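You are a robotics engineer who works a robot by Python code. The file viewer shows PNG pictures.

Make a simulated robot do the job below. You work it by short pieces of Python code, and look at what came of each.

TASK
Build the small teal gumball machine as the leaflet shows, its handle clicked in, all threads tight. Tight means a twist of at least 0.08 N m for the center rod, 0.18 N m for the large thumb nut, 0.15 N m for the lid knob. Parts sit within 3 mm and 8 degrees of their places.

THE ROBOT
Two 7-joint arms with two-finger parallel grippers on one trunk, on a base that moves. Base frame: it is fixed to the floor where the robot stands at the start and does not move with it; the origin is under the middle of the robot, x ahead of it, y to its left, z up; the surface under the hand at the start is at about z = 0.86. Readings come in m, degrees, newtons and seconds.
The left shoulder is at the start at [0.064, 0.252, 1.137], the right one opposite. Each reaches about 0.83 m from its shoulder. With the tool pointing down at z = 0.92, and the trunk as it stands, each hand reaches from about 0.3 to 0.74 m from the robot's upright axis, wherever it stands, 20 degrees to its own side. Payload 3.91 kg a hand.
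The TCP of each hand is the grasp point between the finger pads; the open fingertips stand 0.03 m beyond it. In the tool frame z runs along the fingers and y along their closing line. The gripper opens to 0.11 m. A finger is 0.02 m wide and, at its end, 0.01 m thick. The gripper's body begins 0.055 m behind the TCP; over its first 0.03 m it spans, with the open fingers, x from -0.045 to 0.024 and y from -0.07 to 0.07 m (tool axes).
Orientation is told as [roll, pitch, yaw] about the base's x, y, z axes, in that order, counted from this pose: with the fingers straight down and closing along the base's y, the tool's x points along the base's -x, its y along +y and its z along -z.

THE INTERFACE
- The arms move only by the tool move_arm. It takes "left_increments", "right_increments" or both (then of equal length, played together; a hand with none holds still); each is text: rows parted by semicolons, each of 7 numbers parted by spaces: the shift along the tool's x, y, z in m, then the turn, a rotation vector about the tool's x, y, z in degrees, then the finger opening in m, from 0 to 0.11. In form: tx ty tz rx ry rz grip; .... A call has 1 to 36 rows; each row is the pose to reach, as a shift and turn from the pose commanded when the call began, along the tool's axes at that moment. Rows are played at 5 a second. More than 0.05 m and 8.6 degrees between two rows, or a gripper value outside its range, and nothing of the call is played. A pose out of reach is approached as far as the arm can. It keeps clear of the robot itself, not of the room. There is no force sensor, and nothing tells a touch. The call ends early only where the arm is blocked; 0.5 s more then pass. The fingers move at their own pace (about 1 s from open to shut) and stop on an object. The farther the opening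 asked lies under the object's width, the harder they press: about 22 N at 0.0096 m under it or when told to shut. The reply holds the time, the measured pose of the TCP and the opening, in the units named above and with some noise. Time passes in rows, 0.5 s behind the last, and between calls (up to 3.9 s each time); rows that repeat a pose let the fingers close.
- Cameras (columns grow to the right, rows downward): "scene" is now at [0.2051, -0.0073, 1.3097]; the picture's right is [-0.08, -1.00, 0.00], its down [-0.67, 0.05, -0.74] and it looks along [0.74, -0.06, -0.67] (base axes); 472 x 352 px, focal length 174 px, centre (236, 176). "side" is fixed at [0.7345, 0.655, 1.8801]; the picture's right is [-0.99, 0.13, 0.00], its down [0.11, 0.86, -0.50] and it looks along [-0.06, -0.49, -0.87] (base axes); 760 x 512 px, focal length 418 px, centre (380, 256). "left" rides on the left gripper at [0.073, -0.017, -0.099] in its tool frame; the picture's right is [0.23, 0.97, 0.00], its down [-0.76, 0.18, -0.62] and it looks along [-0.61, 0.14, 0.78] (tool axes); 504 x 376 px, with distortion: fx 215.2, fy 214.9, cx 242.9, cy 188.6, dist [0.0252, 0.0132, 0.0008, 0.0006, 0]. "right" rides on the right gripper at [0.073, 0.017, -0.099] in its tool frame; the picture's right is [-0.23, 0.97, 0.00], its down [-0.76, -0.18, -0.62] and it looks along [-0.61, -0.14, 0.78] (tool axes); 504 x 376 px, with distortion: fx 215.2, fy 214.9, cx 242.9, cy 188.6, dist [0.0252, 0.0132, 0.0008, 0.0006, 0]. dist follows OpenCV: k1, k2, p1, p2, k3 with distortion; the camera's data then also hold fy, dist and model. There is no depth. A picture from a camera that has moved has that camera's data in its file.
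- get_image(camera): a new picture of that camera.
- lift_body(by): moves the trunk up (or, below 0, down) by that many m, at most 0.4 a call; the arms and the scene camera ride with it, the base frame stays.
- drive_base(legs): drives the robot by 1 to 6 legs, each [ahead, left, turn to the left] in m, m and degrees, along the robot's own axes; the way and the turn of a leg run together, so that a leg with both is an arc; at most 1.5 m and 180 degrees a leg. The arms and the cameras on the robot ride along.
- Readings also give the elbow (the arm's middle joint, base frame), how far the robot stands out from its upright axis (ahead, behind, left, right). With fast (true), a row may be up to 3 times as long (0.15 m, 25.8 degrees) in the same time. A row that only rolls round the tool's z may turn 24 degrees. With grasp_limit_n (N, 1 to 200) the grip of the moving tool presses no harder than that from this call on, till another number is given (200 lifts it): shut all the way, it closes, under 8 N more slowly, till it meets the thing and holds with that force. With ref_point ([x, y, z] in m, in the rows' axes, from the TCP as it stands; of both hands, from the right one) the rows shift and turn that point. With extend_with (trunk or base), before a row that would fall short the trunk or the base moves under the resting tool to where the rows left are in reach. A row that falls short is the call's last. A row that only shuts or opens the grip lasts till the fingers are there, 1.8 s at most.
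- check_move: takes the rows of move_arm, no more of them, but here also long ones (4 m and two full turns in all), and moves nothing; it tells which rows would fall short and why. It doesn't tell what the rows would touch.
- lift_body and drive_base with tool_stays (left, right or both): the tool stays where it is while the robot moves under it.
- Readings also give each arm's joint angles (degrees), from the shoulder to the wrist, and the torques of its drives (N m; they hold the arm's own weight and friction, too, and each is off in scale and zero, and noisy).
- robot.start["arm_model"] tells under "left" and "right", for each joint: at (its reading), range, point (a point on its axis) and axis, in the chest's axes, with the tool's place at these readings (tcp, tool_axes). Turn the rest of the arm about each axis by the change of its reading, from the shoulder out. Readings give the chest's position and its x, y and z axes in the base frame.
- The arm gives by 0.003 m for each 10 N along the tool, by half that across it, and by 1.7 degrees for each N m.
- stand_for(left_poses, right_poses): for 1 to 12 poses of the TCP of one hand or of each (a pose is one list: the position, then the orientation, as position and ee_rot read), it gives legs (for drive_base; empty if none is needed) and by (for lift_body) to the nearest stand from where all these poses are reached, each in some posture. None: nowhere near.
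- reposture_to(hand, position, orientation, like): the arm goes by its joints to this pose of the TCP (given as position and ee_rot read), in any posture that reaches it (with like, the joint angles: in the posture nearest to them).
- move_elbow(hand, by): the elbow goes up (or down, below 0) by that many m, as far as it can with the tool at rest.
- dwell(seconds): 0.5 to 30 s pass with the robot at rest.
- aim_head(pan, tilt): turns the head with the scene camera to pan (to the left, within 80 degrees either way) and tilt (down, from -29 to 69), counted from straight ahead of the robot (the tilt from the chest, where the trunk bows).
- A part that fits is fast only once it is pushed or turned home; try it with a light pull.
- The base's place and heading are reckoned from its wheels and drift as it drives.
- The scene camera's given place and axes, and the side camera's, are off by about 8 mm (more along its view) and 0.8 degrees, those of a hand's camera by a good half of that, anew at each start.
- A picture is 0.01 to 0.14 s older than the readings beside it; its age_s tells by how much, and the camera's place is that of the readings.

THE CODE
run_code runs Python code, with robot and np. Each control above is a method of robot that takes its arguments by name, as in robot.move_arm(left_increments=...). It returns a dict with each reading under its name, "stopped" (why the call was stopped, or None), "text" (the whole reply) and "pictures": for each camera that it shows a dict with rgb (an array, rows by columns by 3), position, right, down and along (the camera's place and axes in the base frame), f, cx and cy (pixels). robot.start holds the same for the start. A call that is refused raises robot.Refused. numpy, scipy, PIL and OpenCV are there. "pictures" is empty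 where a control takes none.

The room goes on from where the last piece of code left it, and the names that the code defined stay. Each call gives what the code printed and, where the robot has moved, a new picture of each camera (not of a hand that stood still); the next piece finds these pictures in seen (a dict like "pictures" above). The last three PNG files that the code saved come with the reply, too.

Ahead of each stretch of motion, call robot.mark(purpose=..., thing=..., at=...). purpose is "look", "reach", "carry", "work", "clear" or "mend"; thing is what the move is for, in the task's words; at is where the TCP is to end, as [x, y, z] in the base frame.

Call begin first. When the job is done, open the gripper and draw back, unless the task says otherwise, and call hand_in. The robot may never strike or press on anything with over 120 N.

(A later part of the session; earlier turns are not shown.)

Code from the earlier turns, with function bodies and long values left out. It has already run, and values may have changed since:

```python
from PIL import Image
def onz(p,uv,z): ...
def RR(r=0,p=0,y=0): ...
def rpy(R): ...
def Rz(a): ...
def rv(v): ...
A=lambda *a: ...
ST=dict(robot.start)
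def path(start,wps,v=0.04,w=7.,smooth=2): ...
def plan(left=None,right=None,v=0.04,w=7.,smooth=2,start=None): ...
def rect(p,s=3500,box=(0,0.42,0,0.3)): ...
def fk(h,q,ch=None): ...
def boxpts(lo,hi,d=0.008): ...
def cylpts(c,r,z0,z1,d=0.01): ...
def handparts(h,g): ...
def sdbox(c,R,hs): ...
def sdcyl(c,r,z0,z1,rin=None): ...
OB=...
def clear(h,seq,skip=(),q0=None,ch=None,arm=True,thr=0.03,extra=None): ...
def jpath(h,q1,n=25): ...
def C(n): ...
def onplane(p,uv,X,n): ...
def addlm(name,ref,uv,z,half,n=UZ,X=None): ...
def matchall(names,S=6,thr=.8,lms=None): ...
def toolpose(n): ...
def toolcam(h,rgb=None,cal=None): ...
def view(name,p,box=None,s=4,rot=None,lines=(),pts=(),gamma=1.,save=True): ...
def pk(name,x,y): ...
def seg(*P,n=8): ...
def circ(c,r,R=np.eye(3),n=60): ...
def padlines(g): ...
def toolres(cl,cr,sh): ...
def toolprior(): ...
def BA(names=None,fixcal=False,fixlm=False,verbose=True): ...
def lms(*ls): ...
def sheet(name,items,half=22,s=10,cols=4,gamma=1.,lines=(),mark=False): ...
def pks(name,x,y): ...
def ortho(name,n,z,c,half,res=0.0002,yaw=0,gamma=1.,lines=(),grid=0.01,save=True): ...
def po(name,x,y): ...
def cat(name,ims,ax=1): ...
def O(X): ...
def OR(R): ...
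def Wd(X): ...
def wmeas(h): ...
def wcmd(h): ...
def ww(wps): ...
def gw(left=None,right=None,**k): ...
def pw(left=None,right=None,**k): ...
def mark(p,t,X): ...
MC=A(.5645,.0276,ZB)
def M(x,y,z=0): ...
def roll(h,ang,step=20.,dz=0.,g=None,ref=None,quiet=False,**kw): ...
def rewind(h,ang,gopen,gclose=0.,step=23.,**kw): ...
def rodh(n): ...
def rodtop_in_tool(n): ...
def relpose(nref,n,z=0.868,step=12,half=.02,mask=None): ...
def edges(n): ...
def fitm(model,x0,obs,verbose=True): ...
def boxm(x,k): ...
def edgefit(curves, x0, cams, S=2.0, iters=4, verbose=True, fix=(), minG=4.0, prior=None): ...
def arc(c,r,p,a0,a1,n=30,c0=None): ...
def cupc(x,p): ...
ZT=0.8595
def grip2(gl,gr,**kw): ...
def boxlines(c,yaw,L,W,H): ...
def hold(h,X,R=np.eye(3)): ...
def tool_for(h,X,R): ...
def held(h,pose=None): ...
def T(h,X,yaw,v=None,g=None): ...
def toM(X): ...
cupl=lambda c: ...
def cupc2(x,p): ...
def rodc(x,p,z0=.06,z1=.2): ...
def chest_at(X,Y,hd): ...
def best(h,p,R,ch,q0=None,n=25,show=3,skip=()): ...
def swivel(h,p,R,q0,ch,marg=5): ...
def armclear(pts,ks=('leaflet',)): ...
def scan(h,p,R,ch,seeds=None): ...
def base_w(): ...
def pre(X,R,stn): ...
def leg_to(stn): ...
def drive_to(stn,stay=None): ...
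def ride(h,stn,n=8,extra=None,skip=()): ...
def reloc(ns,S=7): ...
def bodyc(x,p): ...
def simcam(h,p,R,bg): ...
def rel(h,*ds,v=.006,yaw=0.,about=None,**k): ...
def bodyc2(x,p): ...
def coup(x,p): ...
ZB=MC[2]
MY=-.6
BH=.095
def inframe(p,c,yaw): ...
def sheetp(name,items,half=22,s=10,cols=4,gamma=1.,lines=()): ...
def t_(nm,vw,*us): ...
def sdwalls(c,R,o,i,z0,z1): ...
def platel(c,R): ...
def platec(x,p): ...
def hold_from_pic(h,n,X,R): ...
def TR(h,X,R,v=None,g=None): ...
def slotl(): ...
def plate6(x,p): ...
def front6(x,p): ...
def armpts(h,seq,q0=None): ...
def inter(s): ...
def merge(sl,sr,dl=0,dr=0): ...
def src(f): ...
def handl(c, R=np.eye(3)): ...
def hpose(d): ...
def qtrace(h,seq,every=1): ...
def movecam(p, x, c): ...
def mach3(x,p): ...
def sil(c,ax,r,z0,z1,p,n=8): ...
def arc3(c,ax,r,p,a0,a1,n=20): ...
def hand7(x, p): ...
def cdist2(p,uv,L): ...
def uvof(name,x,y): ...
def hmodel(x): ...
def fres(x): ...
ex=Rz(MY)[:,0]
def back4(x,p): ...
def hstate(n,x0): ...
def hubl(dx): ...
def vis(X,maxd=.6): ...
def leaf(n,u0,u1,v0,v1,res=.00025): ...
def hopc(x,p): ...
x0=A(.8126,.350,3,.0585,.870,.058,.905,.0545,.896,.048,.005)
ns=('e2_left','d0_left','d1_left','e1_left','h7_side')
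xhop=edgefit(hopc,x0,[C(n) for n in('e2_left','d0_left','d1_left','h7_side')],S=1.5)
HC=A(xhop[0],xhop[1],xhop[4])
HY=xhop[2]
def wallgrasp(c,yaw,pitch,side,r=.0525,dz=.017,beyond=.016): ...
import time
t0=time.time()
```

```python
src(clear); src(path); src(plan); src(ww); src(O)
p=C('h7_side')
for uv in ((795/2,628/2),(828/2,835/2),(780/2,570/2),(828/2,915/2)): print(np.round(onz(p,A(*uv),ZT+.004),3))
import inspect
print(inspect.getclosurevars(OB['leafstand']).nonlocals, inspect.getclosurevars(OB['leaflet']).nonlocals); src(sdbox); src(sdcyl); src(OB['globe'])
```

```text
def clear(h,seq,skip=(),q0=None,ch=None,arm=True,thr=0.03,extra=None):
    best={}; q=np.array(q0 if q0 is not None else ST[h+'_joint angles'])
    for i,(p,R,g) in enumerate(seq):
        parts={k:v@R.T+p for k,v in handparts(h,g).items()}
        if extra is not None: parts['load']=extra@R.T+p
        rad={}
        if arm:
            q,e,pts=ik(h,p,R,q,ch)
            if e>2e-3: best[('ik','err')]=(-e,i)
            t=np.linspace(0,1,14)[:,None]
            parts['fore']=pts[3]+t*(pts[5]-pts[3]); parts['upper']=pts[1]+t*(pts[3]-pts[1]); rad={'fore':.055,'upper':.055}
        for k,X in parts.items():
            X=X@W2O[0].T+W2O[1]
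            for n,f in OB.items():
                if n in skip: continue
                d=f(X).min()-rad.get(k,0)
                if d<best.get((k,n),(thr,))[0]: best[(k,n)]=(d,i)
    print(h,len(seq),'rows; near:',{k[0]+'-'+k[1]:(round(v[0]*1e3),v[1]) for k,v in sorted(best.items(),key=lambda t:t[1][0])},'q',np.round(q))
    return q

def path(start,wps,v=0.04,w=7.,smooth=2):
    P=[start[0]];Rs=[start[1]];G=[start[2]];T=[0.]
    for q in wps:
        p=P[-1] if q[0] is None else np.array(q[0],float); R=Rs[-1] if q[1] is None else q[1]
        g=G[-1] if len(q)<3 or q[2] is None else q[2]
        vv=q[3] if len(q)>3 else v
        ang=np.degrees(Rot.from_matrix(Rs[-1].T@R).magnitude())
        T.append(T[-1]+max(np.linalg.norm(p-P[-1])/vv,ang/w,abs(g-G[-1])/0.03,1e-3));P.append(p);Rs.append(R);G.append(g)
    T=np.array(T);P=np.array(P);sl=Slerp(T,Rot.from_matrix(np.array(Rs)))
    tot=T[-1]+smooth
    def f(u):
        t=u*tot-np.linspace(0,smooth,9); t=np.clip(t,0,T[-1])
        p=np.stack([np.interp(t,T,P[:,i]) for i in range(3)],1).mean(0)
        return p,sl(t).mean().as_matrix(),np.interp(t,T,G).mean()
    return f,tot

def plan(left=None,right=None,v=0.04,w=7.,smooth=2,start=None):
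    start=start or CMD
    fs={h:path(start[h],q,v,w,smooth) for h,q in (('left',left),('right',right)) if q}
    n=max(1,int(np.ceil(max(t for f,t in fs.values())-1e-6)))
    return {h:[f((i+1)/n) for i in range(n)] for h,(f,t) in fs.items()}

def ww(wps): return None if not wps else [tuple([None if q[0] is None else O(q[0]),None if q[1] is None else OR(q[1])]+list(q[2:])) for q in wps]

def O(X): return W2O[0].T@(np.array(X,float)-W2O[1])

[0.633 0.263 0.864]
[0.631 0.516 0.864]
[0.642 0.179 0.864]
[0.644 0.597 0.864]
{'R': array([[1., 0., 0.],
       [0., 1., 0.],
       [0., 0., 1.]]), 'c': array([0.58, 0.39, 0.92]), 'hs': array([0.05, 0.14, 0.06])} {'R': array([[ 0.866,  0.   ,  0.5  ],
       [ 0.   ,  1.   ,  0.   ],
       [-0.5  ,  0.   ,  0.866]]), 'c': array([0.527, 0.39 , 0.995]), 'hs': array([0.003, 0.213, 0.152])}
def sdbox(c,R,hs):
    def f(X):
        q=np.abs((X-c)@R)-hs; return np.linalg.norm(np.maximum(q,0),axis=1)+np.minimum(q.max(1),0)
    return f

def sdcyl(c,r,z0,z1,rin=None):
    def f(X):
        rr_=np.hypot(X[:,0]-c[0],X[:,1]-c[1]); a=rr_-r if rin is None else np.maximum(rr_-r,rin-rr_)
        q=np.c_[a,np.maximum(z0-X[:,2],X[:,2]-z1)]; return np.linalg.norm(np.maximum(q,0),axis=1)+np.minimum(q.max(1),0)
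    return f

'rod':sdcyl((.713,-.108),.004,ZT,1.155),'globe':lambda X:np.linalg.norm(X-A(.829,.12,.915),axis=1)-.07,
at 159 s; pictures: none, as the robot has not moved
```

```python
OB['leafstand']=lambda X:np.minimum.reduce([sdbox(A(.59,y,.90),np.eye(3),A(.045,.003,.04))(X) for y in(.263,.516)]+[sdbox(A(.565,y,.95),np.eye(3),A(.03,.003,.09))(X) for y in(.263,.516)]+[sdbox(A(.545,.39,.862),np.eye(3),A(.1,.21,.003))(X)])
OB['hopper']=lambda X:np.minimum(sdcyl(HC[:2],.0575,.87,.905,.047)(X),sdbox(A(HC[0],HC[1],.865),Rz(HY),A(.0586,.0586,.0055))(X))
OB['nut']=sdcyl((.70,.345),.014,ZT,.875); OB['knob']=sdcyl((.69,.517),.013,ZT,.89)
OB['handle']=sdbox(M(-.072,0,.0605),Rz(MY),A(.013,.0205,.008))
def seqw(start,wps,**k):
    f,t=path(start,wps,**k); n=max(1,int(np.ceil(t-1e-6))); return [f((i+1)/n) for i in range(n)]
def sim(h,stn,q0,start,wps,extra=None,skip=(),thr=.04,**k):
    s=seqw(start,wps,**k); ch=chest_at(*stn); q=clear(h,s,skip=skip,q0=q0,ch=ch,extra=extra,thr=thr); 
    pts=fk(h,q,ch)[2]; print('     elbow',np.round(pts[3],2)); return q,s[-1]
def carry_pose(pose,s0,s1):
    Q=Rz(s1[2]-s0[2]); return (Q@(pose[0]-A(s0[0],s0[1],0))+A(s1[0],s1[1],0),Q@pose[1],pose[2])
b,hd=base_w(); S5=(b[0],b[1],hd); print(S5)
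for stn in ((.22,.42,-30),(.22,.38,-25),(.23,.46,-30)):
  for pitch,yaw,side in ((-35,HY-90,-1),(-35,HY-90,1),(-35,HY-45,-1)):
    print(stn,pitch,yaw,side)
    gp,Rg=wallgrasp(HC,yaw,pitch,side)
    trav=(A(gp[0]-.07,gp[1]+.06,1.22),Rg,.03); t5=carry_pose(trav,stn,S5)
    pl,Rl=wcmd('left')
    q,e=sim('left',S5,ST['left_joint angles'],(pl,Rl,.056),[(pl-ex*.04,Rl,.056),(A(.44,.05,1.08),RR(0,-55,-15),.05),t5],skip=('guide','handle','chute','mbody'))
    q,e=sim('left',stn,q,trav,[(gp-Rg[:,2]*.06+A(0,0,.03),Rg,.03),(gp-Rg[:,2]*.04,Rg,.03),(gp,Rg,.03)],skip=('table',))
```

```text
(np.float64(0.1269096965511722), np.float64(-0.0903588733555949), np.float64(-0.0295655026782983))
(0.22, 0.42, -30) -35 -83.71242409067708 -1
left 14 rows; near: {'ik-err': (-18, 9)} q [  65.   39.  -14.  123.   83. -112.    6.]
     elbow [0.37 0.37 1.12]
left 11 rows; near: {'finger-hopper': (0, 10), 'fore-leaflet': (2, 4), 'finger-nut': (22, 10), 'upper-leaflet': (25, 0), 'body-hopper': (27, 10), 'fore-leafstand': (31, 10)} q [ 34.  31. -24.  98.  55. -75. -28.]
     elbow [0.56 0.7  0.99]
(0.22, 0.42, -30) -35 -83.71242409067708 1
left 14 rows; near: {'ik-err': (-12, 8), 'finger-leaflet': (24, 10)} q [  68.   38.  -13.  101.   76. -112.  -14.]
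     elbow [0.38 0.36 1.13]
left 11 rows; near: {'upper-leaflet': (-7, 10), 'finger-hopper': (0, 10), 'body-wall': (3, 10), 'fore-leaflet': (16, 10), 'body-hopper': (27, 10), 'fore-wall': (28, 10), 'wrist-wall': (29, 10), 'finger-wall': (39, 10)} q [ 47.  27. -21.  72.  59. -76. -45.]
     elbow [0.6  0.65 1.02]
(0.22, 0.42, -30) -35 -38.712424090677075 -1
left 13 rows; near: {'ik-err': (-84, 12), 'finger-rod': (31, 9)} q [  46.  -20.   -1.  134.  -21. -112.  -20.]
     elbow [0.34 0.05 1.01]
left 11 rows; near: {'fore-leaflet': (-57, 6), 'ik-err': (-10, 4), 'upper-leaflet': (-8, 0), 'cam-leaflet': (-3, 4), 'finger-hopper': (0, 10), 'wrist-leaflet': (4, 7), 'fore-leafstand': (14, 9), 'body-leaflet': (24, 5), 'body-hopper': (27, 10), 'upper-leafstand': (38, 10)} q [ 28. -18.   8. 101. -10. -82. -19.]
     elbow [0.41 0.48 0.95]
(0.22, 0.38, -25) -35 -83.71242409067708 -1
left 14 rows; near: {'ik-err': (-12, 9)} q [  65.   39.  -14.  121.   86. -112.    1.]
     elbow [0.37 0.36 1.12]
left 11 rows; near: {'fore-leaflet': (-13, 4), 'finger-hopper': (0, 10), 'fore-leafstand': (17, 10), 'upper-leaflet': (18, 10), 'finger-nut': (22, 10), 'body-hopper': (27, 10)} q [ 35.  30. -24.  96.  57. -77. -33.]
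     elbow [0.54 0.68 0.99]
(0.22, 0.38, -25) -35 -83.71242409067708 1
left 14 rows; near: {'ik-err': (-8, 8), 'finger-leaflet': (27, 10)} q [  70.   37.  -14.   98.   78. -112.  -19.]
     elbow [0.39 0.35 1.14]
left 11 rows; near: {'upper-leaflet': (-27, 10), 'fore-leaflet': (-9, 10), 'finger-hopper': (0, 10), 'body-wall': (3, 10), 'body-hopper': (27, 10), 'fore-wall': (28, 10), 'wrist-wall': (29, 10), 'finger-wall': (39, 10)} q [ 49.  26. -23.  69.  61. -77. -50.]
     elbow [0.59 0.63 1.03]
(0.22, 0.38, -25) -35 -38.712424090677075 -1
left 13 rows; near: {'ik-err': (-87, 12), 'finger-rod': (30, 9)} q [  45.  -20.   -0.  134.  -17. -112.  -23.]
     elbow [0.34 0.05 1.01]
left 11 rows; near: {'fore-leaflet': (-57, 9), 'ik-err': (-13, 4), 'upper-leaflet': (-5, 0), 'cam-leaflet': (-3, 4), 'finger-hopper': (0, 10), 'wrist-leaflet': (4, 7), 'body-leaflet': (24, 5), 'body-hopper': (27, 10), 'fore-leafstand': (30, 7)} q [ 27. -18.   8. 101.  -7. -83. -23.]
     elbow [0.41 0.46 0.95]
(0.23, 0.46, -30) -35 -83.71242409067708 -1
left 14 rows; near: {'ik-err': (-14, 9)} q [  68.   34.  -19.  121.   79. -112.    9.]
     elbow [0.39 0.34 1.12]
left 11 rows; near: {'finger-hopper': (0, 10), 'fore-leaflet': (14, 4), 'finger-nut': (22, 10), 'body-hopper': (27, 10), 'upper-leaflet': (36, 0)} q [ 38.  28. -30.  96.  52. -74. -23.]
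     elbow [0.58 0.72 0.99]
(0.23, 0.46, -30) -35 -83.71242409067708 1
left 14 rows; near: {'ik-err': (-11, 8)} q [  70.   32.  -15.  101.   72. -112.  -11.]
     elbow [0.4  0.33 1.13]
left 11 rows; near: {'finger-hopper': (0, 10), 'body-wall': (3, 10), 'upper-leaflet': (12, 10), 'body-hopper': (27, 10), 'fore-wall': (28, 10), 'wrist-wall': (29, 10), 'fore-leaflet': (34, 10), 'finger-wall': (39, 10)} q [ 49.  23. -23.  71.  56. -74. -42.]
     elbow [0.61 0.67 1.02]
(0.23, 0.46, -30) -35 -38.712424090677075 -1
left 13 rows; near: {'ik-err': (-78, 12), 'finger-rod': (10, 9)} q [  46.  -20.   -7.  130.  -20. -112.  -13.]
     elbow [0.35 0.04 1.01]
left 11 rows; near: {'fore-leaflet': (-57, 9), 'upper-leaflet': (-15, 0), 'fore-leafstand': (-14, 10), 'ik-err': (-4, 4), 'cam-leaflet': (-3, 4), 'finger-hopper': (0, 10), 'wrist-leaflet': (4, 7), 'upper-leafstand': (10, 0), 'body-leaflet': (24, 5), 'body-hopper': (27, 10)} q [ 29. -17.   1.  97. -11. -80. -11.]
     elbow [0.43 0.52 0.95]
at 159 s; pictures: none, as the robot has not moved
```

```python
for stn in ((.22,.42,-30),(.22,.34,-20),(.23,.46,-30),(.23,.28,-15)):
  for pitch,yaw,side in ((-35,HY-90,-1),(-35,HY-70,-1),(-35,HY-45,1)):
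    gp,Rg=wallgrasp(HC,yaw,pitch,side)
    trav=(A(gp[0]-.05,gp[1]+.06,1.2),Rg,.03); ch=chest_at(*stn)
    al=swivel('left',trav[0],trav[1],[110,50,-90,110,70,-70,0],ch,marg=8)
    if not al: print(stn,yaw,'none'); continue
    print(stn,pitch,round(yaw),side,'family el z',np.round([a[1][3][2] for a in al[::3]],2))
    i=int(np.argmax([a[1][3][2] for a in al])); 
    for k in (i,):
        print('  start',np.round(al[k][0]),np.round(al[k][1][3],2))
        q,e=sim('left',stn,al[k][0],trav,[(gp-Rg[:,2]*.06+A(0,0,.03),Rg,.03),(gp-Rg[:,2]*.04,Rg,.03),(gp,Rg,.03)],skip=('table','hopper','nut'),thr=.08)
```

```text
(0.22, 0.42, -30) -35 -84 -1 family el z [1.39 1.34 1.3  1.26 1.22 1.17]
  start [ 157.   61. -138.  120.  119.  -47.   -9.] [0.6  0.81 1.39]
left 10 rows; near: {'cam-knob': (41, 9), 'body-leaflet': (52, 3), 'fore-leaflet': (65, 9), 'cam-leaflet': (70, 3), 'cam-leafstand': (72, 8), 'body-leafstand': (78, 9)} q [ 112.   40. -144.   98.  100.   -8.   -7.]
     elbow [0.69 0.67 1.28]
(0.22, 0.42, -30) -35 -64 -1 family el z [1.41 1.36 1.31 1.27 1.22 1.16]
  start [ 157.   55. -137.  125.  100.  -45.   28.] [0.6  0.79 1.41]
left 10 rows; near: {'cam-leaflet': (27, 3), 'body-leaflet': (31, 4), 'fore-leaflet': (38, 6), 'wrist-leaflet': (40, 6), 'cam-knob': (55, 9), 'cam-leafstand': (55, 7), 'body-leafstand': (74, 9), 'fore-leafstand': (76, 8), 'finger-leaflet': (79, 3)} q [ 107.   40. -134.  102.   44.  -24.   63.]
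     elbow [0.69 0.67 1.26]
(0.22, 0.42, -30) -35 -39 1 family el z [1.37 1.33 1.29 1.26 1.21 1.16]
  start [ 154.   63. -134.  119.   87.  -58.   46.] [0.6  0.82 1.37]
left 10 rows; near: {'cam-knob': (49, 9), 'cam-leaflet': (60, 3), 'finger-wall': (61, 9), 'fore-leaflet': (62, 7), 'body-wall': (62, 9), 'wrist-leaflet': (69, 6), 'cam-leafstand': (70, 7)} q [ 107.   44. -135.   97.   42.  -31.   80.]
     elbow [0.69 0.69 1.26]
(0.22, 0.34, -20) -35 -84 -1 family el z [1.39 1.34 1.3  1.26 1.22 1.17]
  start [ 154.   58. -138.  115.  129.  -49.  -27.] [0.53 0.78 1.39]
left 10 rows; near: {'fore-leaflet': (38, 9), 'cam-knob': (41, 9), 'body-leaflet': (52, 3), 'cam-leaflet': (70, 3), 'cam-leafstand': (72, 8), 'body-leafstand': (78, 9)} q [ 107.   41. -136.   94.  123.  -16.  -40.]
     elbow [0.64 0.67 1.26]
(0.22, 0.34, -20) -35 -64 -1 family el z [1.4  1.35 1.31 1.27 1.22 1.16]
  start [ 156.   55. -137.  121.  110.  -44.   10.] [0.54 0.77 1.4 ]
left 10 rows; near: {'fore-leaflet': (24, 9), 'cam-leaflet': (27, 3), 'body-leaflet': (31, 4), 'wrist-leaflet': (40, 6), 'cam-knob': (55, 9), 'cam-leafstand': (55, 7), 'fore-leafstand': (68, 9), 'body-leafstand': (74, 9), 'finger-leaflet': (79, 3)} q [ 107.   38. -135.  100.   56.  -17.   45.]
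     elbow [0.64 0.65 1.26]
(0.22, 0.34, -20) -35 -39 1 family el z [1.38 1.33 1.29 1.25 1.21 1.15]
  start [ 151.   60. -133.  114.   95.  -53.   31.] [0.54 0.79 1.38]
left 10 rows; near: {'fore-leaflet': (38, 9), 'cam-knob': (49, 9), 'cam-leaflet': (60, 3), 'finger-wall': (61, 9), 'body-wall': (62, 9), 'wrist-leaflet': (69, 6), 'cam-leafstand': (70, 7)} q [ 106.   41. -134.   93.   50.  -24.   65.]
     elbow [0.64 0.67 1.25]
(0.23, 0.46, -30) -35 -84 -1 family el z [1.41 1.36 1.31 1.27 1.22 1.16]
  start [ 154.   53. -136.  119.  119.  -42.   -4.] [0.62 0.82 1.41]
left 10 rows; near: {'cam-knob': (41, 9), 'body-leaflet': (52, 3), 'cam-leaflet': (70, 3), 'fore-leaflet': (70, 9), 'cam-leafstand': (72, 8), 'body-leafstand': (78, 9)} q [ 112.   33. -144.   96.   90.   -7.    9.]
     elbow [0.7  0.67 1.28]
(0.23, 0.46, -30) -35 -64 -1 family el z [1.43 1.38 1.32 1.27 1.21 1.15]
  start [ 155.   47. -136.  123.  100.  -41.   34.] [0.62 0.79 1.43]
left 10 rows; near: {'cam-leaflet': (27, 3), 'body-leaflet': (31, 4), 'fore-leaflet': (38, 6), 'wrist-leaflet': (40, 6), 'cam-knob': (55, 9), 'cam-leafstand': (55, 7), 'body-leafstand': (74, 9), 'fore-leafstand': (78, 8), 'finger-leaflet': (79, 3)} q [ 107.   33. -134.   99.   43.  -25.   69.]
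     elbow [0.7  0.67 1.26]
(0.23, 0.46, -30) -35 -39 1 family el z [1.4  1.35 1.3  1.25 1.2 ]
  start [ 151.   55. -133.  118.   87.  -55.   53.] [0.63 0.82 1.4 ]
left 10 rows; near: {'cam-knob': (49, 9), 'cam-leaflet': (60, 3), 'finger-wall': (61, 9), 'body-wall': (62, 9), 'fore-leaflet': (66, 6), 'wrist-leaflet': (69, 6), 'cam-leafstand': (70, 7)} q [ 107.   38. -135.   95.   43.  -33.   84.]
     elbow [0.7  0.69 1.26]
(0.23, 0.28, -15) -35 -84 -1 family el z [1.38 1.34 1.3  1.26 1.22 1.17]
  start [ 155.   61. -138.  113.  133.  -53.  -36.] [0.5  0.76 1.38]
left 10 rows; near: {'fore-leaflet': (25, 9), 'cam-knob': (41, 9), 'body-leaflet': (52, 3), 'cam-leaflet': (70, 3), 'cam-leafstand': (72, 8), 'body-leafstand': (78, 9), 'upper-leaflet': (79, 9)} q [ 107.   43. -135.   94.  130.  -20.  -53.]
     elbow [0.61 0.66 1.26]
(0.23, 0.28, -15) -35 -64 -1 family el z [1.39 1.34 1.3  1.27 1.22 1.17]
  start [ 156.   59. -137.  120.  115.  -46.   -1.] [0.5  0.75 1.39]
left 10 rows; near: {'fore-leaflet': (15, 9), 'cam-leaflet': (27, 3), 'body-leaflet': (31, 4), 'wrist-leaflet': (40, 6), 'cam-knob': (55, 9), 'cam-leafstand': (55, 7), 'fore-leafstand': (65, 9), 'body-leafstand': (74, 9), 'finger-leaflet': (79, 3)} q [ 109.   40. -137.  101.   65.  -14.   31.]
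     elbow [0.62 0.64 1.26]
(0.23, 0.28, -15) -35 -39 1 family el z [1.37 1.32 1.29 1.25 1.21 1.16]
  start [ 151.   62. -133.  112.   99.  -52.   21.] [0.5  0.76 1.37]
left 10 rows; near: {'fore-leaflet': (26, 9), 'cam-knob': (49, 9), 'cam-leaflet': (60, 3), 'finger-wall': (61, 9), 'body-wall': (62, 9), 'wrist-leaflet': (69, 6), 'cam-leafstand': (70, 7), 'upper-leaflet': (78, 9)} q [ 107.   43. -135.   92.   55.  -21.   55.]
     elbow [0.61 0.66 1.25]
at 159 s; pictures: none, as the robot has not moved
```

```python
p=C('h0_scene')
for uv in ((365/3,1008/3),(895/3,950/3)): print('foot',np.round(onz(p,A(*uv),0.0),3))
for uv in ((80/3,925/3),(170/3,920/3),(1000/3,848/3)): print('top',np.round(onz(p,A(*uv),0.82),3))
p=C('h7_side')
for uv in ((945/2,655/2),(1025/2,650/2),(945/2,570/2),(1030/2,922/2),(578/2,978/2)): print(np.round(onz(p,A(*uv),0.0),3),np.round(onz(p,A(*uv),ZT),3))
print(S5)
view('v1','d0_scene',s=3); view('v2','h7_side',(400,0,760,400),s=3)
```

```text
foot [0.457 0.564 0.   ]
foot [ 0.459 -0.53   0.   ]
top [0.418 0.464 0.82 ]
top [0.415 0.384 0.82 ]
top [ 0.41  -0.419  0.82 ]
[0.213 0.039 0.   ] [0.449 0.32  0.86 ]
[0.023 0.049 0.   ] [0.347 0.326 0.86 ]
[ 0.163 -0.177  0.   ] [0.422 0.203 0.86 ]
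[0.17  0.611 0.   ] [0.426 0.63  0.86 ]
[1.075 0.602 0.   ] [0.916 0.624 0.86 ]
(np.float64(0.1269096965511722), np.float64(-0.0903588733555949), np.float64(-0.0295655026782983))
at 159 s; pictures: v1.png, v2.png
```

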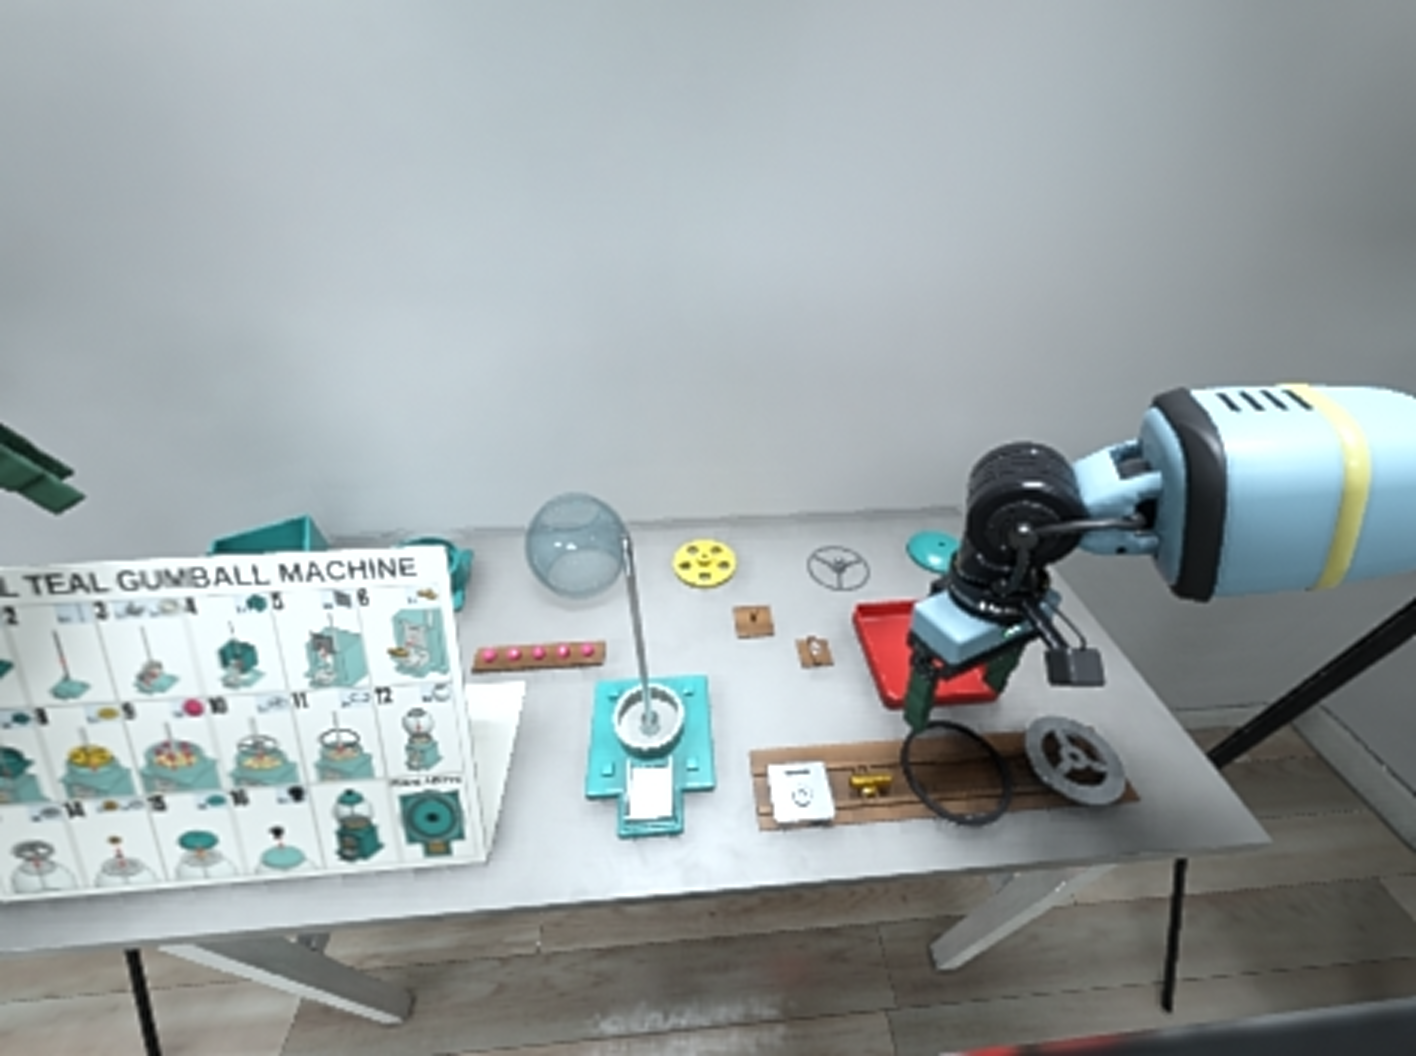

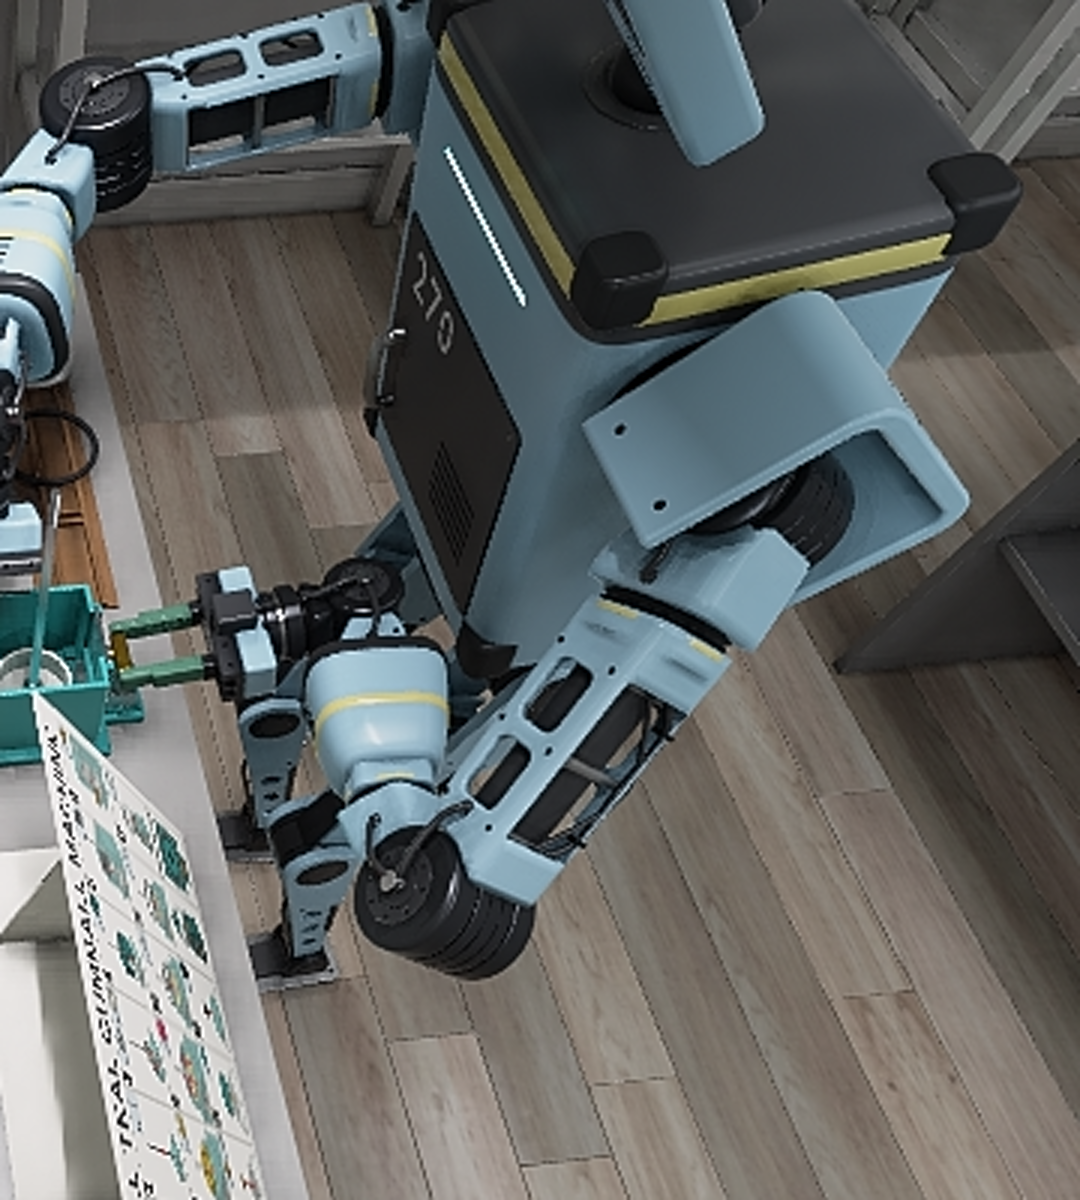

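```python
p=C('h7_side'); U=lambda x,y:A(400+x/3,y/3)
b,hd=base_w()
for z in (1.3,1.33,1.36,1.39):
    print(z,[np.round(onz(p,U(*u),z)-b,3) for u in ((590,270),(432,15),(1015,195))])
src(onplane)
for w in (.13,.15,.17):
    print(w,[np.round(onplane(p,U(*u),b+A(0,w,0),A(0,1,0))-b,3) for u in ((470,660),(575,290))])
print('knee',np.round(onplane(p,U(272,830),b+A(0,.12,0),A(0,1,0))-b,3))
print(robot.stand_for(left_poses=[[.80,.35,.90,0,-35,-84]]))
```

```text
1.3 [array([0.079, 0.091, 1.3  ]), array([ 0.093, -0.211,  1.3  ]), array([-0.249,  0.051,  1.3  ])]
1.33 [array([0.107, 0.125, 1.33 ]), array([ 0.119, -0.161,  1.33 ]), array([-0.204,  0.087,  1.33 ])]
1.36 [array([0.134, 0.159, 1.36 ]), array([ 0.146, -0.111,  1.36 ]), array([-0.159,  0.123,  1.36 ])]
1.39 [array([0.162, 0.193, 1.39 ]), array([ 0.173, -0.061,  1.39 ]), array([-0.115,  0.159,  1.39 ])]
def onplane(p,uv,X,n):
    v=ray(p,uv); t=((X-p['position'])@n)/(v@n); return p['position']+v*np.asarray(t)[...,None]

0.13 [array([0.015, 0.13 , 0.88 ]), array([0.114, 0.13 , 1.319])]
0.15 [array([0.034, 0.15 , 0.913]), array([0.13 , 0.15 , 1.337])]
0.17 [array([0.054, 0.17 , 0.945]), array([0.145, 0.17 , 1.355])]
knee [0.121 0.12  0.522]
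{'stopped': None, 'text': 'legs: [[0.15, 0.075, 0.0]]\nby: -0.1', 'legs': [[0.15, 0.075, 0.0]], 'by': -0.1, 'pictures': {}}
at 159 s; pictures: scene, side
```

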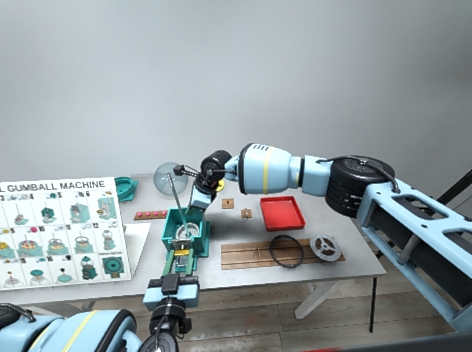

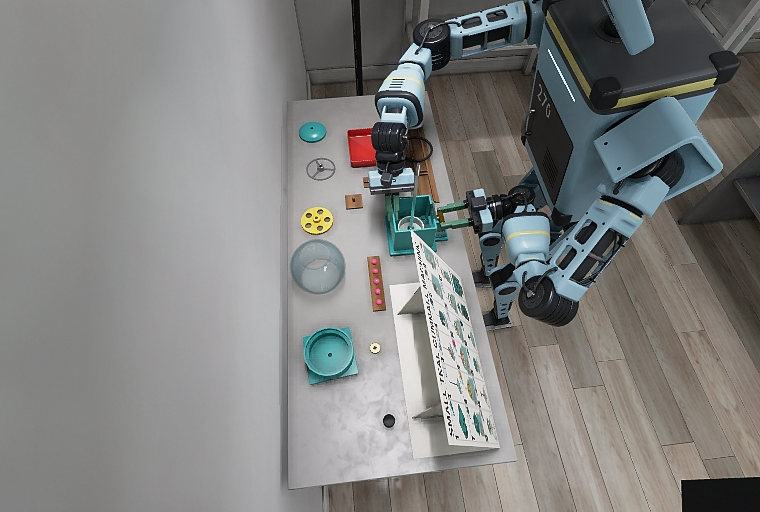

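```python
ZH=ZB+BH+.005   # hopper floor when seated (guess)
hop_on=lambda X:np.minimum(sdcyl(MC[:2],.0575,ZH,ZH+.034,.047)(X),sdbox(A(MC[0],MC[1],ZH-.0025),Rz(MY),A(.0586,.0586,.0025))(X))
BALLS=[A(.677,y,.874) for y in(.1054,.1353,.1656,.1954,.2257)]
def handclr(h,p,R,g,obs,parts=('body','wrist','cam')):
    hp=handparts(h,g); return min((f(hp[k]@R.T+p).min(),k,n) for k in parts for n,f in obs.items())
obsB={k:OB[k] for k in('wall','leaflet','leafstand','globe','rod','mbody','base')}; obsB['hop']=hop_on
def lean(az,th,yaw):
    ax=Rz(az)@A(0,1,0); return rv(ax*th)@RR(0,0,yaw)
print(lean(0,20,0)[:,2])
for bi in (0,2,4):
    o=[]
    for az,th in [(0,0)]+[(a,t) for a in(0,-30,-60,-90,30) for t in(10,20,30)]:
        for yaw in range(-180,180,15):
            R=lean(az,th,yaw); p=BALLS[bi]-R[:,2]*.025; d=handclr('right',p,R,.025,obsB); o.append((round(d[0]*1e3),az,th,yaw,d[1]+'-'+d[2]))
    o.sort(reverse=True); print(bi,o[:14])
```

```text
[-0.342   0.     -0.9397]
0 [(30, 30, 10, 0, 'body-globe'), (26, 0, 10, 0, 'cam-hop'), (25, -30, 10, -15, 'body-globe'), (24, 30, 10, -15, 'body-globe'), (22, 0, 10, -15, 'body-globe'), (22, -60, 30, 165, 'cam-globe'), (21, -60, 10, -15, 'body-hop'), (19, -60, 20, 165, 'body-hop'), (18, 30, 20, 0, 'body-globe'), (18, -30, 20, 0, 'body-globe'), (16, -30, 10, 165, 'body-hop'), (15, 30, 10, 15, 'cam-hop'), (15, 0, 0, 0, 'cam-hop'), (15, -60, 10, -180, 'cam-globe')]
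2 [(35, -60, 10, 0, 'body-globe'), (33, 30, 10, 0, 'body-globe'), (32, 30, 10, -45, 'body-globe'), (31, 30, 10, 15, 'body-globe'), (31, -90, 10, 15, 'cam-hop'), (30, 0, 10, 0, 'body-globe'), (30, 0, 0, -150, 'wrist-leaflet'), (30, -30, 10, 0, 'body-globe'), (30, -60, 10, 15, 'body-globe'), (29, 30, 20, -15, 'body-globe'), (29, 30, 20, -30, 'body-globe'), (29, 30, 10, 120, 'body-globe'), (29, 30, 10, -15, 'cam-leafstand'), (29, 30, 10, -60, 'body-globe')]
4 [(55, 30, 30, -30, 'body-globe'), (51, 0, 20, -45, 'body-globe'), (50, 30, 30, -15, 'body-globe'), (50, 30, 30, -45, 'body-leafstand'), (45, 30, 20, -30, 'cam-leafstand'), (45, 0, 20, -60, 'body-globe'), (44, 0, 20, -30, 'cam-leafstand'), (44, -60, 10, -60, 'cam-leafstand'), (43, 30, 20, -45, 'body-leafstand'), (43, -30, 20, -45, 'body-globe'), (43, -30, 10, -60, 'body-leafstand'), (42, 30, 30, 0, 'cam-leafstand'), (42, 30, 30, -60, 'body-leafstand'), (41, 0, 20, -75, 'body-leafstand')]
at 159 s; pictures: none, as the robot has not moved
```

```python
def natural(h,p,R,ch,j3=-95,seeds=None):
    seeds=seeds or ([[100,20,-95,90,80,-70,0],[100,20,-95,90,80,-70,120],[100,20,-95,90,80,-70,-120]] if h=='left' else [[100,20,-95,90,-80,70,0],[100,20,-95,90,-80,70,-120],[100,20,-95,90,-80,70,120]])
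    for s_ in seeds:
        al=swivel(h,p,R,s_,ch)
        if al: return min(al,key=lambda a:abs(a[0][2]-j3))
    return None
tg={'b0':(BALLS[0],RR(0,10,0),.025),'b4':(BALLS[4],lean(0,20,-30),.025),'wheel':(A(.8233,-.0507,.875),RR(0,-42,30),.02),'spring':(A(.8036,-.251,.875),RR(0,-42,0),.02),'rodtop':(M(0,0,.305),RR(0,-42,45),.02),'seat':(M(0,0,.12),RR(0,-42,45),.02),'gask':(A(.492,-.288,.87),RR(0,-42,45),.02)}
for stn in ((.2,0,0),(.25,.05,0),(.25,.12,15),(.25,.2,15),(.25,.1,25),(.22,.1,20),(.25,0,20),(.25,.2,30)):
    ch=chest_at(*stn); o=[]
    for k,(X,R,bey) in tg.items():
        for j3 in ((-95,-125) if k[0]=='b' else (-95,)):
            a=natural('right',X-R[:,2]*bey,R,ch,j3)
            o.append('%s:%s'%(k,'--' if a is None else '%d(j4 %d j6 %d)'%(1e3*armclear(a[1],('rod','leaflet','globe')),a[0][3],a[0][5])))
    print(stn,' '.join(o))
```

```text
(0.2, 0, 0) b0:-- b0:-- b4:-- b4:-- wheel:143(j4 73 j6 36) spring:236(j4 89 j6 49) rodtop:169(j4 130 j6 61) seat:81(j4 130 j6 69) gask:390(j4 132 j6 17)
(0.25, 0.05, 0) b0:41(j4 66 j6 82) b0:39(j4 66 j6 63) b4:-- b4:-- wheel:143(j4 90 j6 40) spring:236(j4 100 j6 47) rodtop:-- seat:-- gask:330(j4 132 j6 6)
(0.25, 0.12, 15) b0:68(j4 95 j6 78) b0:71(j4 95 j6 56) b4:37(j4 65 j6 84) b4:44(j4 65 j6 66) wheel:143(j4 106 j6 35) spring:233(j4 109 j6 40) rodtop:-- seat:-- gask:233(j4 124 j6 -15)
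(0.25, 0.2, 15) b0:59(j4 103 j6 77) b0:65(j4 103 j6 60) b4:23(j4 80 j6 83) b4:42(j4 80 j6 63) wheel:143(j4 104 j6 25) spring:201(j4 101 j6 25) rodtop:-- seat:-- gask:202(j4 110 j6 -33)
(0.25, 0.1, 25) b0:80(j4 103 j6 76) b0:80(j4 103 j6 58) b4:57(j4 75 j6 81) b4:63(j4 75 j6 62) wheel:143(j4 114 j6 38) spring:-- rodtop:-- seat:-- gask:--
(0.22, 0.1, 20) b0:66(j4 91 j6 78) b0:68(j4 91 j6 56) b4:30(j4 59 j6 81) b4:36(j4 59 j6 68) wheel:143(j4 104 j6 35) spring:236(j4 108 j6 40) rodtop:-- seat:-- gask:247(j4 125 j6 -11)
(0.25, 0, 20) b0:76(j4 81 j6 78) b0:76(j4 81 j6 57) b4:3(j4 31 j6 83) b4:0(j4 31 j6 76) wheel:143(j4 107 j6 48) spring:-- rodtop:-- seat:-- gask:--
(0.25, 0.2, 30) b0:76(j4 117 j6 75) b0:80(j4 117 j6 59) b4:23(j4 97 j6 77) b4:46(j4 97 j6 57) wheel:134(j4 114 j6 -21) spring:142(j4 108 j6 24) rodtop:-- seat:-- gask:--
at 159 s; pictures: none, as the robot has not moved
```

```python
SL=(.23,.45,-30)
gp,Rg=wallgrasp(HC,HY-90,-35,-1)
trav=(A(gp[0]-.04,gp[1]+.05,1.2),Rg,.03); t5=carry_pose(trav,SL,S5); print(t5[0],rpy(t5[1]))
hl=np.r_[cylpts((0,0,0),.0575,0,.034) if False else np.concatenate([circ(A(0,0,z),.0575) for z in(0,.034)]),boxpts(A(-.0586,-.0586,-.011),A(.0586,.0586,0),.012)]
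load=(hl@Rz(HY).T+HC-gp)@Rg
def hoppose(z): return wallgrasp(A(MC[0],MC[1],z),MY-90,-35,-1)
pl,Rl=wcmd('left')
for via in ([(A(.44,.03,1.06),RR(0,-35,-5),.05)],[(A(.46,.02,1.08),RR(0,-20,-10),.05)],[(A(.45,.03,1.05),RR(0,-45,-5),.05),(A(.49,.06,1.2),RR(0,-20,-30),.04)]):
    print('via',via[0][0])
    q,e=sim('left',S5,ST['left_joint angles'],(pl,Rl,.056),[(pl-ex*.035,Rl,.056)]+via+[t5],skip=('guide','handle','chute','mbody'))
    q,e=sim('left',SL,q,trav,[(gp-Rg[:,2]*.06+A(0,0,.03),Rg,.03),(gp-Rg[:,2]*.04,Rg,.03),(gp,Rg,.03)],skip=('table','hopper','nut'),thr=.06)
    q,e=sim('left',SL,q,e,[(gp+A(0,0,.2),Rg,0),(gp+A(-.03,-.06,.32),Rg,0),hoppose(1.185)+(0,)],skip=('table','hopper','nut'),thr=.06,extra=load)
    q,e=sim('left',SL,q,e,[hoppose(ZH)+(0,)],skip=('table','hopper','nut','mbody','guide'),thr=.06)
```

```text
[0.5731 0.1138 1.2   ] [  0.    -35.    -53.742]
via [0.44 0.03 1.06]
left 17 rows; near: {'ik-err': (-78, 12), 'finger-rod': (31, 13)} q [  65.   34.  -18.  117.   76. -109.    2.]
     elbow [0.39 0.34 1.11]
left 10 rows; near: {'fore-leaflet': (15, 4), 'upper-leaflet': (32, 0), 'fore-leafstand': (39, 9), 'cam-knob': (41, 9), 'body-leaflet': (57, 3)} q [ 37.  29. -28.  97.  52. -74. -24.]
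     elbow [0.58 0.71 0.99]
left 19 rows; near: {'upper-leaflet': (-29, 8), 'fore-leaflet': (-17, 14), 'load-rod': (15, 18), 'finger-rod': (39, 16), 'fore-leafstand': (40, 0), 'load-leaflet': (48, 14), 'cam-knob': (49, 0), 'load-wall': (57, 0)} q [ 86. -20. -48.  74.  48. -94.  13.]
     elbow [0.56 0.39 1.19]
left 8 rows; near: {'fore-leaflet': (-39, 7), 'upper-leaflet': (-39, 7), 'body-rod': (17, 4), 'upper-leafstand': (18, 7), 'cam-leaflet': (24, 7), 'fore-leafstand': (25, 7), 'finger-rod': (31, 2), 'finger-handle': (31, 7), 'wrist-leaflet': (43, 7), 'wrist-rod': (49, 5), 'body-leaflet': (57, 7)} q [ 65. -13. -62.  76.  38. -76.  10.]
     elbow [0.55 0.44 1.07]
via [0.46 0.02 1.08]
left 19 rows; near: {'ik-err': (-97, 14), 'finger-rod': (28, 15)} q [  66.   36.  -20.  117.   77. -108.    3.]
     elbow [0.38 0.35 1.11]
left 10 rows; near: {'fore-leaflet': (16, 4), 'upper-leaflet': (36, 0), 'cam-knob': (41, 9), 'fore-leafstand': (41, 9), 'body-leaflet': (57, 3)} q [ 37.  30. -30.  97.  53. -73. -24.]
     elbow [0.58 0.72 1.  ]
left 19 rows; near: {'upper-leaflet': (-25, 8), 'fore-leaflet': (-13, 14), 'load-rod': (15, 18), 'finger-rod': (39, 16), 'fore-leafstand': (43, 0), 'load-leaflet': (48, 14), 'cam-knob': (49, 0), 'load-wall': (57, 0)} q [ 87. -19. -49.  74.  49. -94.  13.]
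     elbow [0.56 0.4  1.19]
left 8 rows; near: {'fore-leaflet': (-40, 7), 'upper-leaflet': (-40, 7), 'body-rod': (17, 4), 'upper-leafstand': (19, 7), 'cam-leaflet': (24, 7), 'fore-leafstand': (26, 7), 'finger-rod': (31, 2), 'finger-handle': (31, 7), 'wrist-leaflet': (43, 7), 'wrist-rod': (49, 5), 'body-leaflet': (57, 7)} q [ 66. -13. -62.  76.  39. -76.  11.]
     elbow [0.55 0.44 1.08]
via [0.45 0.03 1.05]
left 17 rows; near: {'ik-err': (-136, 12)} q [  69.   42.  -26.  117.   81. -101.    4.]
     elbow [0.37 0.37 1.14]
left 10 rows; near: {'fore-leaflet': (27, 5), 'cam-knob': (41, 9), 'fore-leafstand': (51, 9), 'body-leaflet': (57, 3), 'upper-leaflet': (57, 9)} q [ 41.  35. -37.  97.  57. -68. -20.]
     elbow [0.6  0.73 1.02]
left 19 rows; near: {'upper-leaflet': (-3, 9), 'fore-leaflet': (8, 15), 'load-rod': (15, 18), 'finger-rod': (39, 16), 'load-leaflet': (48, 14), 'cam-knob': (49, 0), 'fore-leafstand': (52, 0), 'load-wall': (57, 0)} q [ 90. -17. -53.  74.  55. -91.  16.]
     elbow [0.58 0.4  1.21]
left 8 rows; near: {'fore-leaflet': (-45, 7), 'upper-leaflet': (-45, 7), 'body-rod': (17, 4), 'cam-leaflet': (24, 7), 'upper-leafstand': (28, 7), 'finger-rod': (31, 2), 'finger-handle': (31, 7), 'fore-leafstand': (32, 7), 'wrist-leaflet': (43, 7), 'wrist-rod': (49, 5), 'body-leaflet': (57, 7)} q [ 69. -11. -67.  76.  43. -73.  14.]
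     elbow [0.57 0.44 1.09]
at 159 s; pictures: none, as the robot has not moved
```

```python
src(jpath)
ch=chest_at(*SL); al=swivel('left',trav[0],trav[1],[110,50,-90,110,70,-70,0],ch,marg=8)
for zt in (1.28,1.33,1.39):
    q0=min(al,key=lambda a:abs(a[1][3][2]-zt))[0]; print('== start',np.round(q0))
    q,e=sim('left',SL,q0,trav,[(gp-Rg[:,2]*.06+A(0,0,.03),Rg,.03),(gp-Rg[:,2]*.04,Rg,.03),(gp,Rg,.03)],skip=('table','hopper','nut'),thr=.07); 
    q,e=sim('left',SL,q,e,[(gp+A(0,0,.2),Rg,0),(gp+A(-.03,-.06,.32),Rg,0),hoppose(1.185)+(0,)],skip=('table','hopper','nut','knob'),thr=.06,extra=load)
    q,e=sim('left',SL,q,e,[hoppose(ZH)+(0,)],skip=('table','hopper','nut','mbody','guide'),thr=.06)
```

```text
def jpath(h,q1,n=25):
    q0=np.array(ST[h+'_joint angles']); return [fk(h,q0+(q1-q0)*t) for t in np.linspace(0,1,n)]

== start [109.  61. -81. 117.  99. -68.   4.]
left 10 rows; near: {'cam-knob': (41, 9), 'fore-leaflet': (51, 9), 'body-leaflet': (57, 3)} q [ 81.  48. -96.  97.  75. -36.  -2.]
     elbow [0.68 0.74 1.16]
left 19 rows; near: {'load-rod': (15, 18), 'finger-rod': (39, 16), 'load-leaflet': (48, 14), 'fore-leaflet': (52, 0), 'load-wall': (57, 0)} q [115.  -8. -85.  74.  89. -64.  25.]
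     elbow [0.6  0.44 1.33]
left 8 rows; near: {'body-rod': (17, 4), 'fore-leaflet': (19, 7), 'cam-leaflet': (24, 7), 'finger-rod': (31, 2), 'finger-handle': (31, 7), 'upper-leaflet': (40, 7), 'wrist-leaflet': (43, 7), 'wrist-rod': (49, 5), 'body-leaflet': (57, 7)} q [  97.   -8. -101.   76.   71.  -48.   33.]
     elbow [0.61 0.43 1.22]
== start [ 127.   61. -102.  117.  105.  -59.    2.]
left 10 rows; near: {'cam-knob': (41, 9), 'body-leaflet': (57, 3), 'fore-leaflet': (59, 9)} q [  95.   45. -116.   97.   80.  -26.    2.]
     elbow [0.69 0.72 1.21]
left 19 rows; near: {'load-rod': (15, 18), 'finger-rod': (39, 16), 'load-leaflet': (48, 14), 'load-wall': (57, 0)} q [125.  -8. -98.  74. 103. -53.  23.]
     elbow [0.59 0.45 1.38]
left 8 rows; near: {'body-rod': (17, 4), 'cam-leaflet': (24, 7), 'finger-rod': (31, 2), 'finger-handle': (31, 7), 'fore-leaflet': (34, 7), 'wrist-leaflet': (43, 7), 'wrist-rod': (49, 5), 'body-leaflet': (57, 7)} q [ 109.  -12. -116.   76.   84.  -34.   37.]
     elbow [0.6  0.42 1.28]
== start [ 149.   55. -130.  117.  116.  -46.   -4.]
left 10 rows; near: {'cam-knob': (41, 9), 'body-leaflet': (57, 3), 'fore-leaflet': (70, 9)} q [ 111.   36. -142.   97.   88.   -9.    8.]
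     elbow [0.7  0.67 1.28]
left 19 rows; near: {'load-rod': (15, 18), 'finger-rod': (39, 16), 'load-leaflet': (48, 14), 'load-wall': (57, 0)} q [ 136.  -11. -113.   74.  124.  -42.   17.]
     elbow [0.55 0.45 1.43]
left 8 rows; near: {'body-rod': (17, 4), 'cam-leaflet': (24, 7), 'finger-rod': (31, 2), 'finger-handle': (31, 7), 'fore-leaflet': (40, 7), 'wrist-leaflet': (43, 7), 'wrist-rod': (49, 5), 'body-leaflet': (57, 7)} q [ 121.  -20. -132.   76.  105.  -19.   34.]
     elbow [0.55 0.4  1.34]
at 159 s; pictures: none, as the robot has not moved
```

```python
SL=(.23,.42,-30)
for gy in (-120,-130):
    gp,Rg=wallgrasp(HC,gy,-35,-1); py=gy-HY+MY+90
    load=(hl@Rz(HY).T+HC-gp)@Rg
    def hoppose(z): return wallgrasp(A(MC[0],MC[1],z),py,-35,-1)
    trav=(A(gp[0]-.03,gp[1]+.04,1.2),RR(0,-30,gy+20),.03); t5=carry_pose(trav,SL,S5)
    ch=chest_at(*SL); al=swivel('left',trav[0],trav[1],[110,50,-90,110,70,-70,0],ch,marg=8)
    q0=min(al,key=lambda a:abs(a[1][3][2]-1.33))[0]; print('== gy',gy,'py',py,'start',np.round(q0))
    q,e=sim('left',SL,q0,trav,[(gp-Rg[:,2]*.06+A(0,0,.03),Rg,.03),(gp-Rg[:,2]*.04,Rg,.03),(gp,Rg,.03)],skip=('table','hopper','nut'),thr=.07); 
    q,e=sim('left',SL,q,e,[(gp+A(0,0,.06),Rg,0),(gp+A(-.01,-.02,.2),Rz(20)@Rg,0),(gp+A(-.05,-.08,.32),Rz(45)@Rg,0),hoppose(1.185)+(0,)],skip=('table','hopper','nut','knob'),thr=.06,extra=load)
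    q,e=sim('left',SL,q,e,[hoppose(ZH)+(0,)],skip=('table','hopper','nut','mbody','guide'),thr=.07)
az=235; Ro=RR(0,-55,az-180); camo=A(MC[0],MC[1],1.24)+.26*Rz(az)[:,0]; obsR=(camo-Ro@A(.073,.017,-.099),Ro,.03); o5=carry_pose(obsR,SL,S5); print(obsR[0],o5[0],rpy(o5[1]))
pr_,Rr=wcmd('right')
q,e=sim('right',S5,ST['right_joint angles'],(pr_,Rr,.025),[(pr_-Rr[:,2]*.055,Rr,.025),(A(.63,-.2,1.12),RR(0,0,-30),.03),o5],w=8)
print(t5[0],rpy(t5[1]))
```

```text
== gy -120 py -36.88757590932292 start [ 135.   63. -112.  109.  121.  -67.  -29.]
left 10 rows; near: {'fore-wall': (41, 6), 'wrist-wall': (41, 6), 'body-wall': (48, 6), 'upper-leaflet': (69, 9)} q [  94.   48. -114.   83.  129.  -46.  -79.]
     elbow [0.69 0.71 1.21]
left 20 rows; near: {'ik-err': (-39, 19), 'load-rod': (15, 19), 'finger-rod': (26, 17), 'load-wall': (46, 5), 'load-leaflet': (48, 15), 'fore-wall': (54, 0), 'wrist-wall': (54, 0)} q [126. -20. -98.  60.  85. -78.  81.]
     elbow [0.54 0.37 1.37]
left 8 rows; near: {'ik-err': (-39, 7), 'fore-leaflet': (1, 7), 'upper-leaflet': (1, 7), 'body-rod': (16, 4), 'finger-rod': (32, 2), 'fore-rod': (47, 7), 'finger-handle': (48, 7), 'wrist-rod': (48, 5), 'fore-leafstand': (54, 7)} q [ 93. -20. -99.  63.  53. -78.  87.]
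     elbow [0.56 0.36 1.2 ]
== gy -130 py -46.88757590932292 start [ 128.   63. -106.  104.  124.  -73.  -42.]
left 10 rows; near: {'fore-wall': (15, 6), 'wrist-wall': (15, 6), 'body-wall': (32, 6), 'cam-wall': (45, 6), 'upper-leaflet': (58, 9)} q [  91.   46. -109.   77.  129.  -56.  -90.]
     elbow [0.69 0.7  1.2 ]
left 20 rows; near: {'load-rod': (15, 19), 'finger-rod': (27, 17), 'fore-wall': (32, 0), 'wrist-wall': (32, 0), 'load-wall': (44, 5), 'load-leaflet': (48, 15), 'body-wall': (50, 0)} q [ 131.  -20. -103.   65.   92.  -69.   72.]
     elbow [0.53 0.38 1.39]
left 8 rows; near: {'body-rod': (16, 6), 'finger-rod': (32, 2), 'finger-handle': (42, 7), 'wrist-rod': (48, 6), 'fore-leaflet': (54, 7), 'upper-leaflet': (55, 7), 'fore-rod': (69, 7)} q [  99.  -20. -104.   68.   58.  -68.   82.]
     elbow [0.56 0.36 1.23]
[ 0.5003 -0.094   1.243 ] [ 0.6179 -0.4006  1.243 ] [ -0.     -55.      84.9704]
right 28 rows; near: {'ik-err': (-154, 27), 'finger-mbody': (7, 1), 'body-rod': (25, 0), 'finger-rod': (26, 0)} q [  65.   33.    2.  107.  -83.  112. -169.]
     elbow [ 0.39 -0.53  1.11]
[0.5695 0.178  1.2   ] [  0.     -30.     -80.0296]
at 159 s; pictures: none, as the robot has not moved
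```

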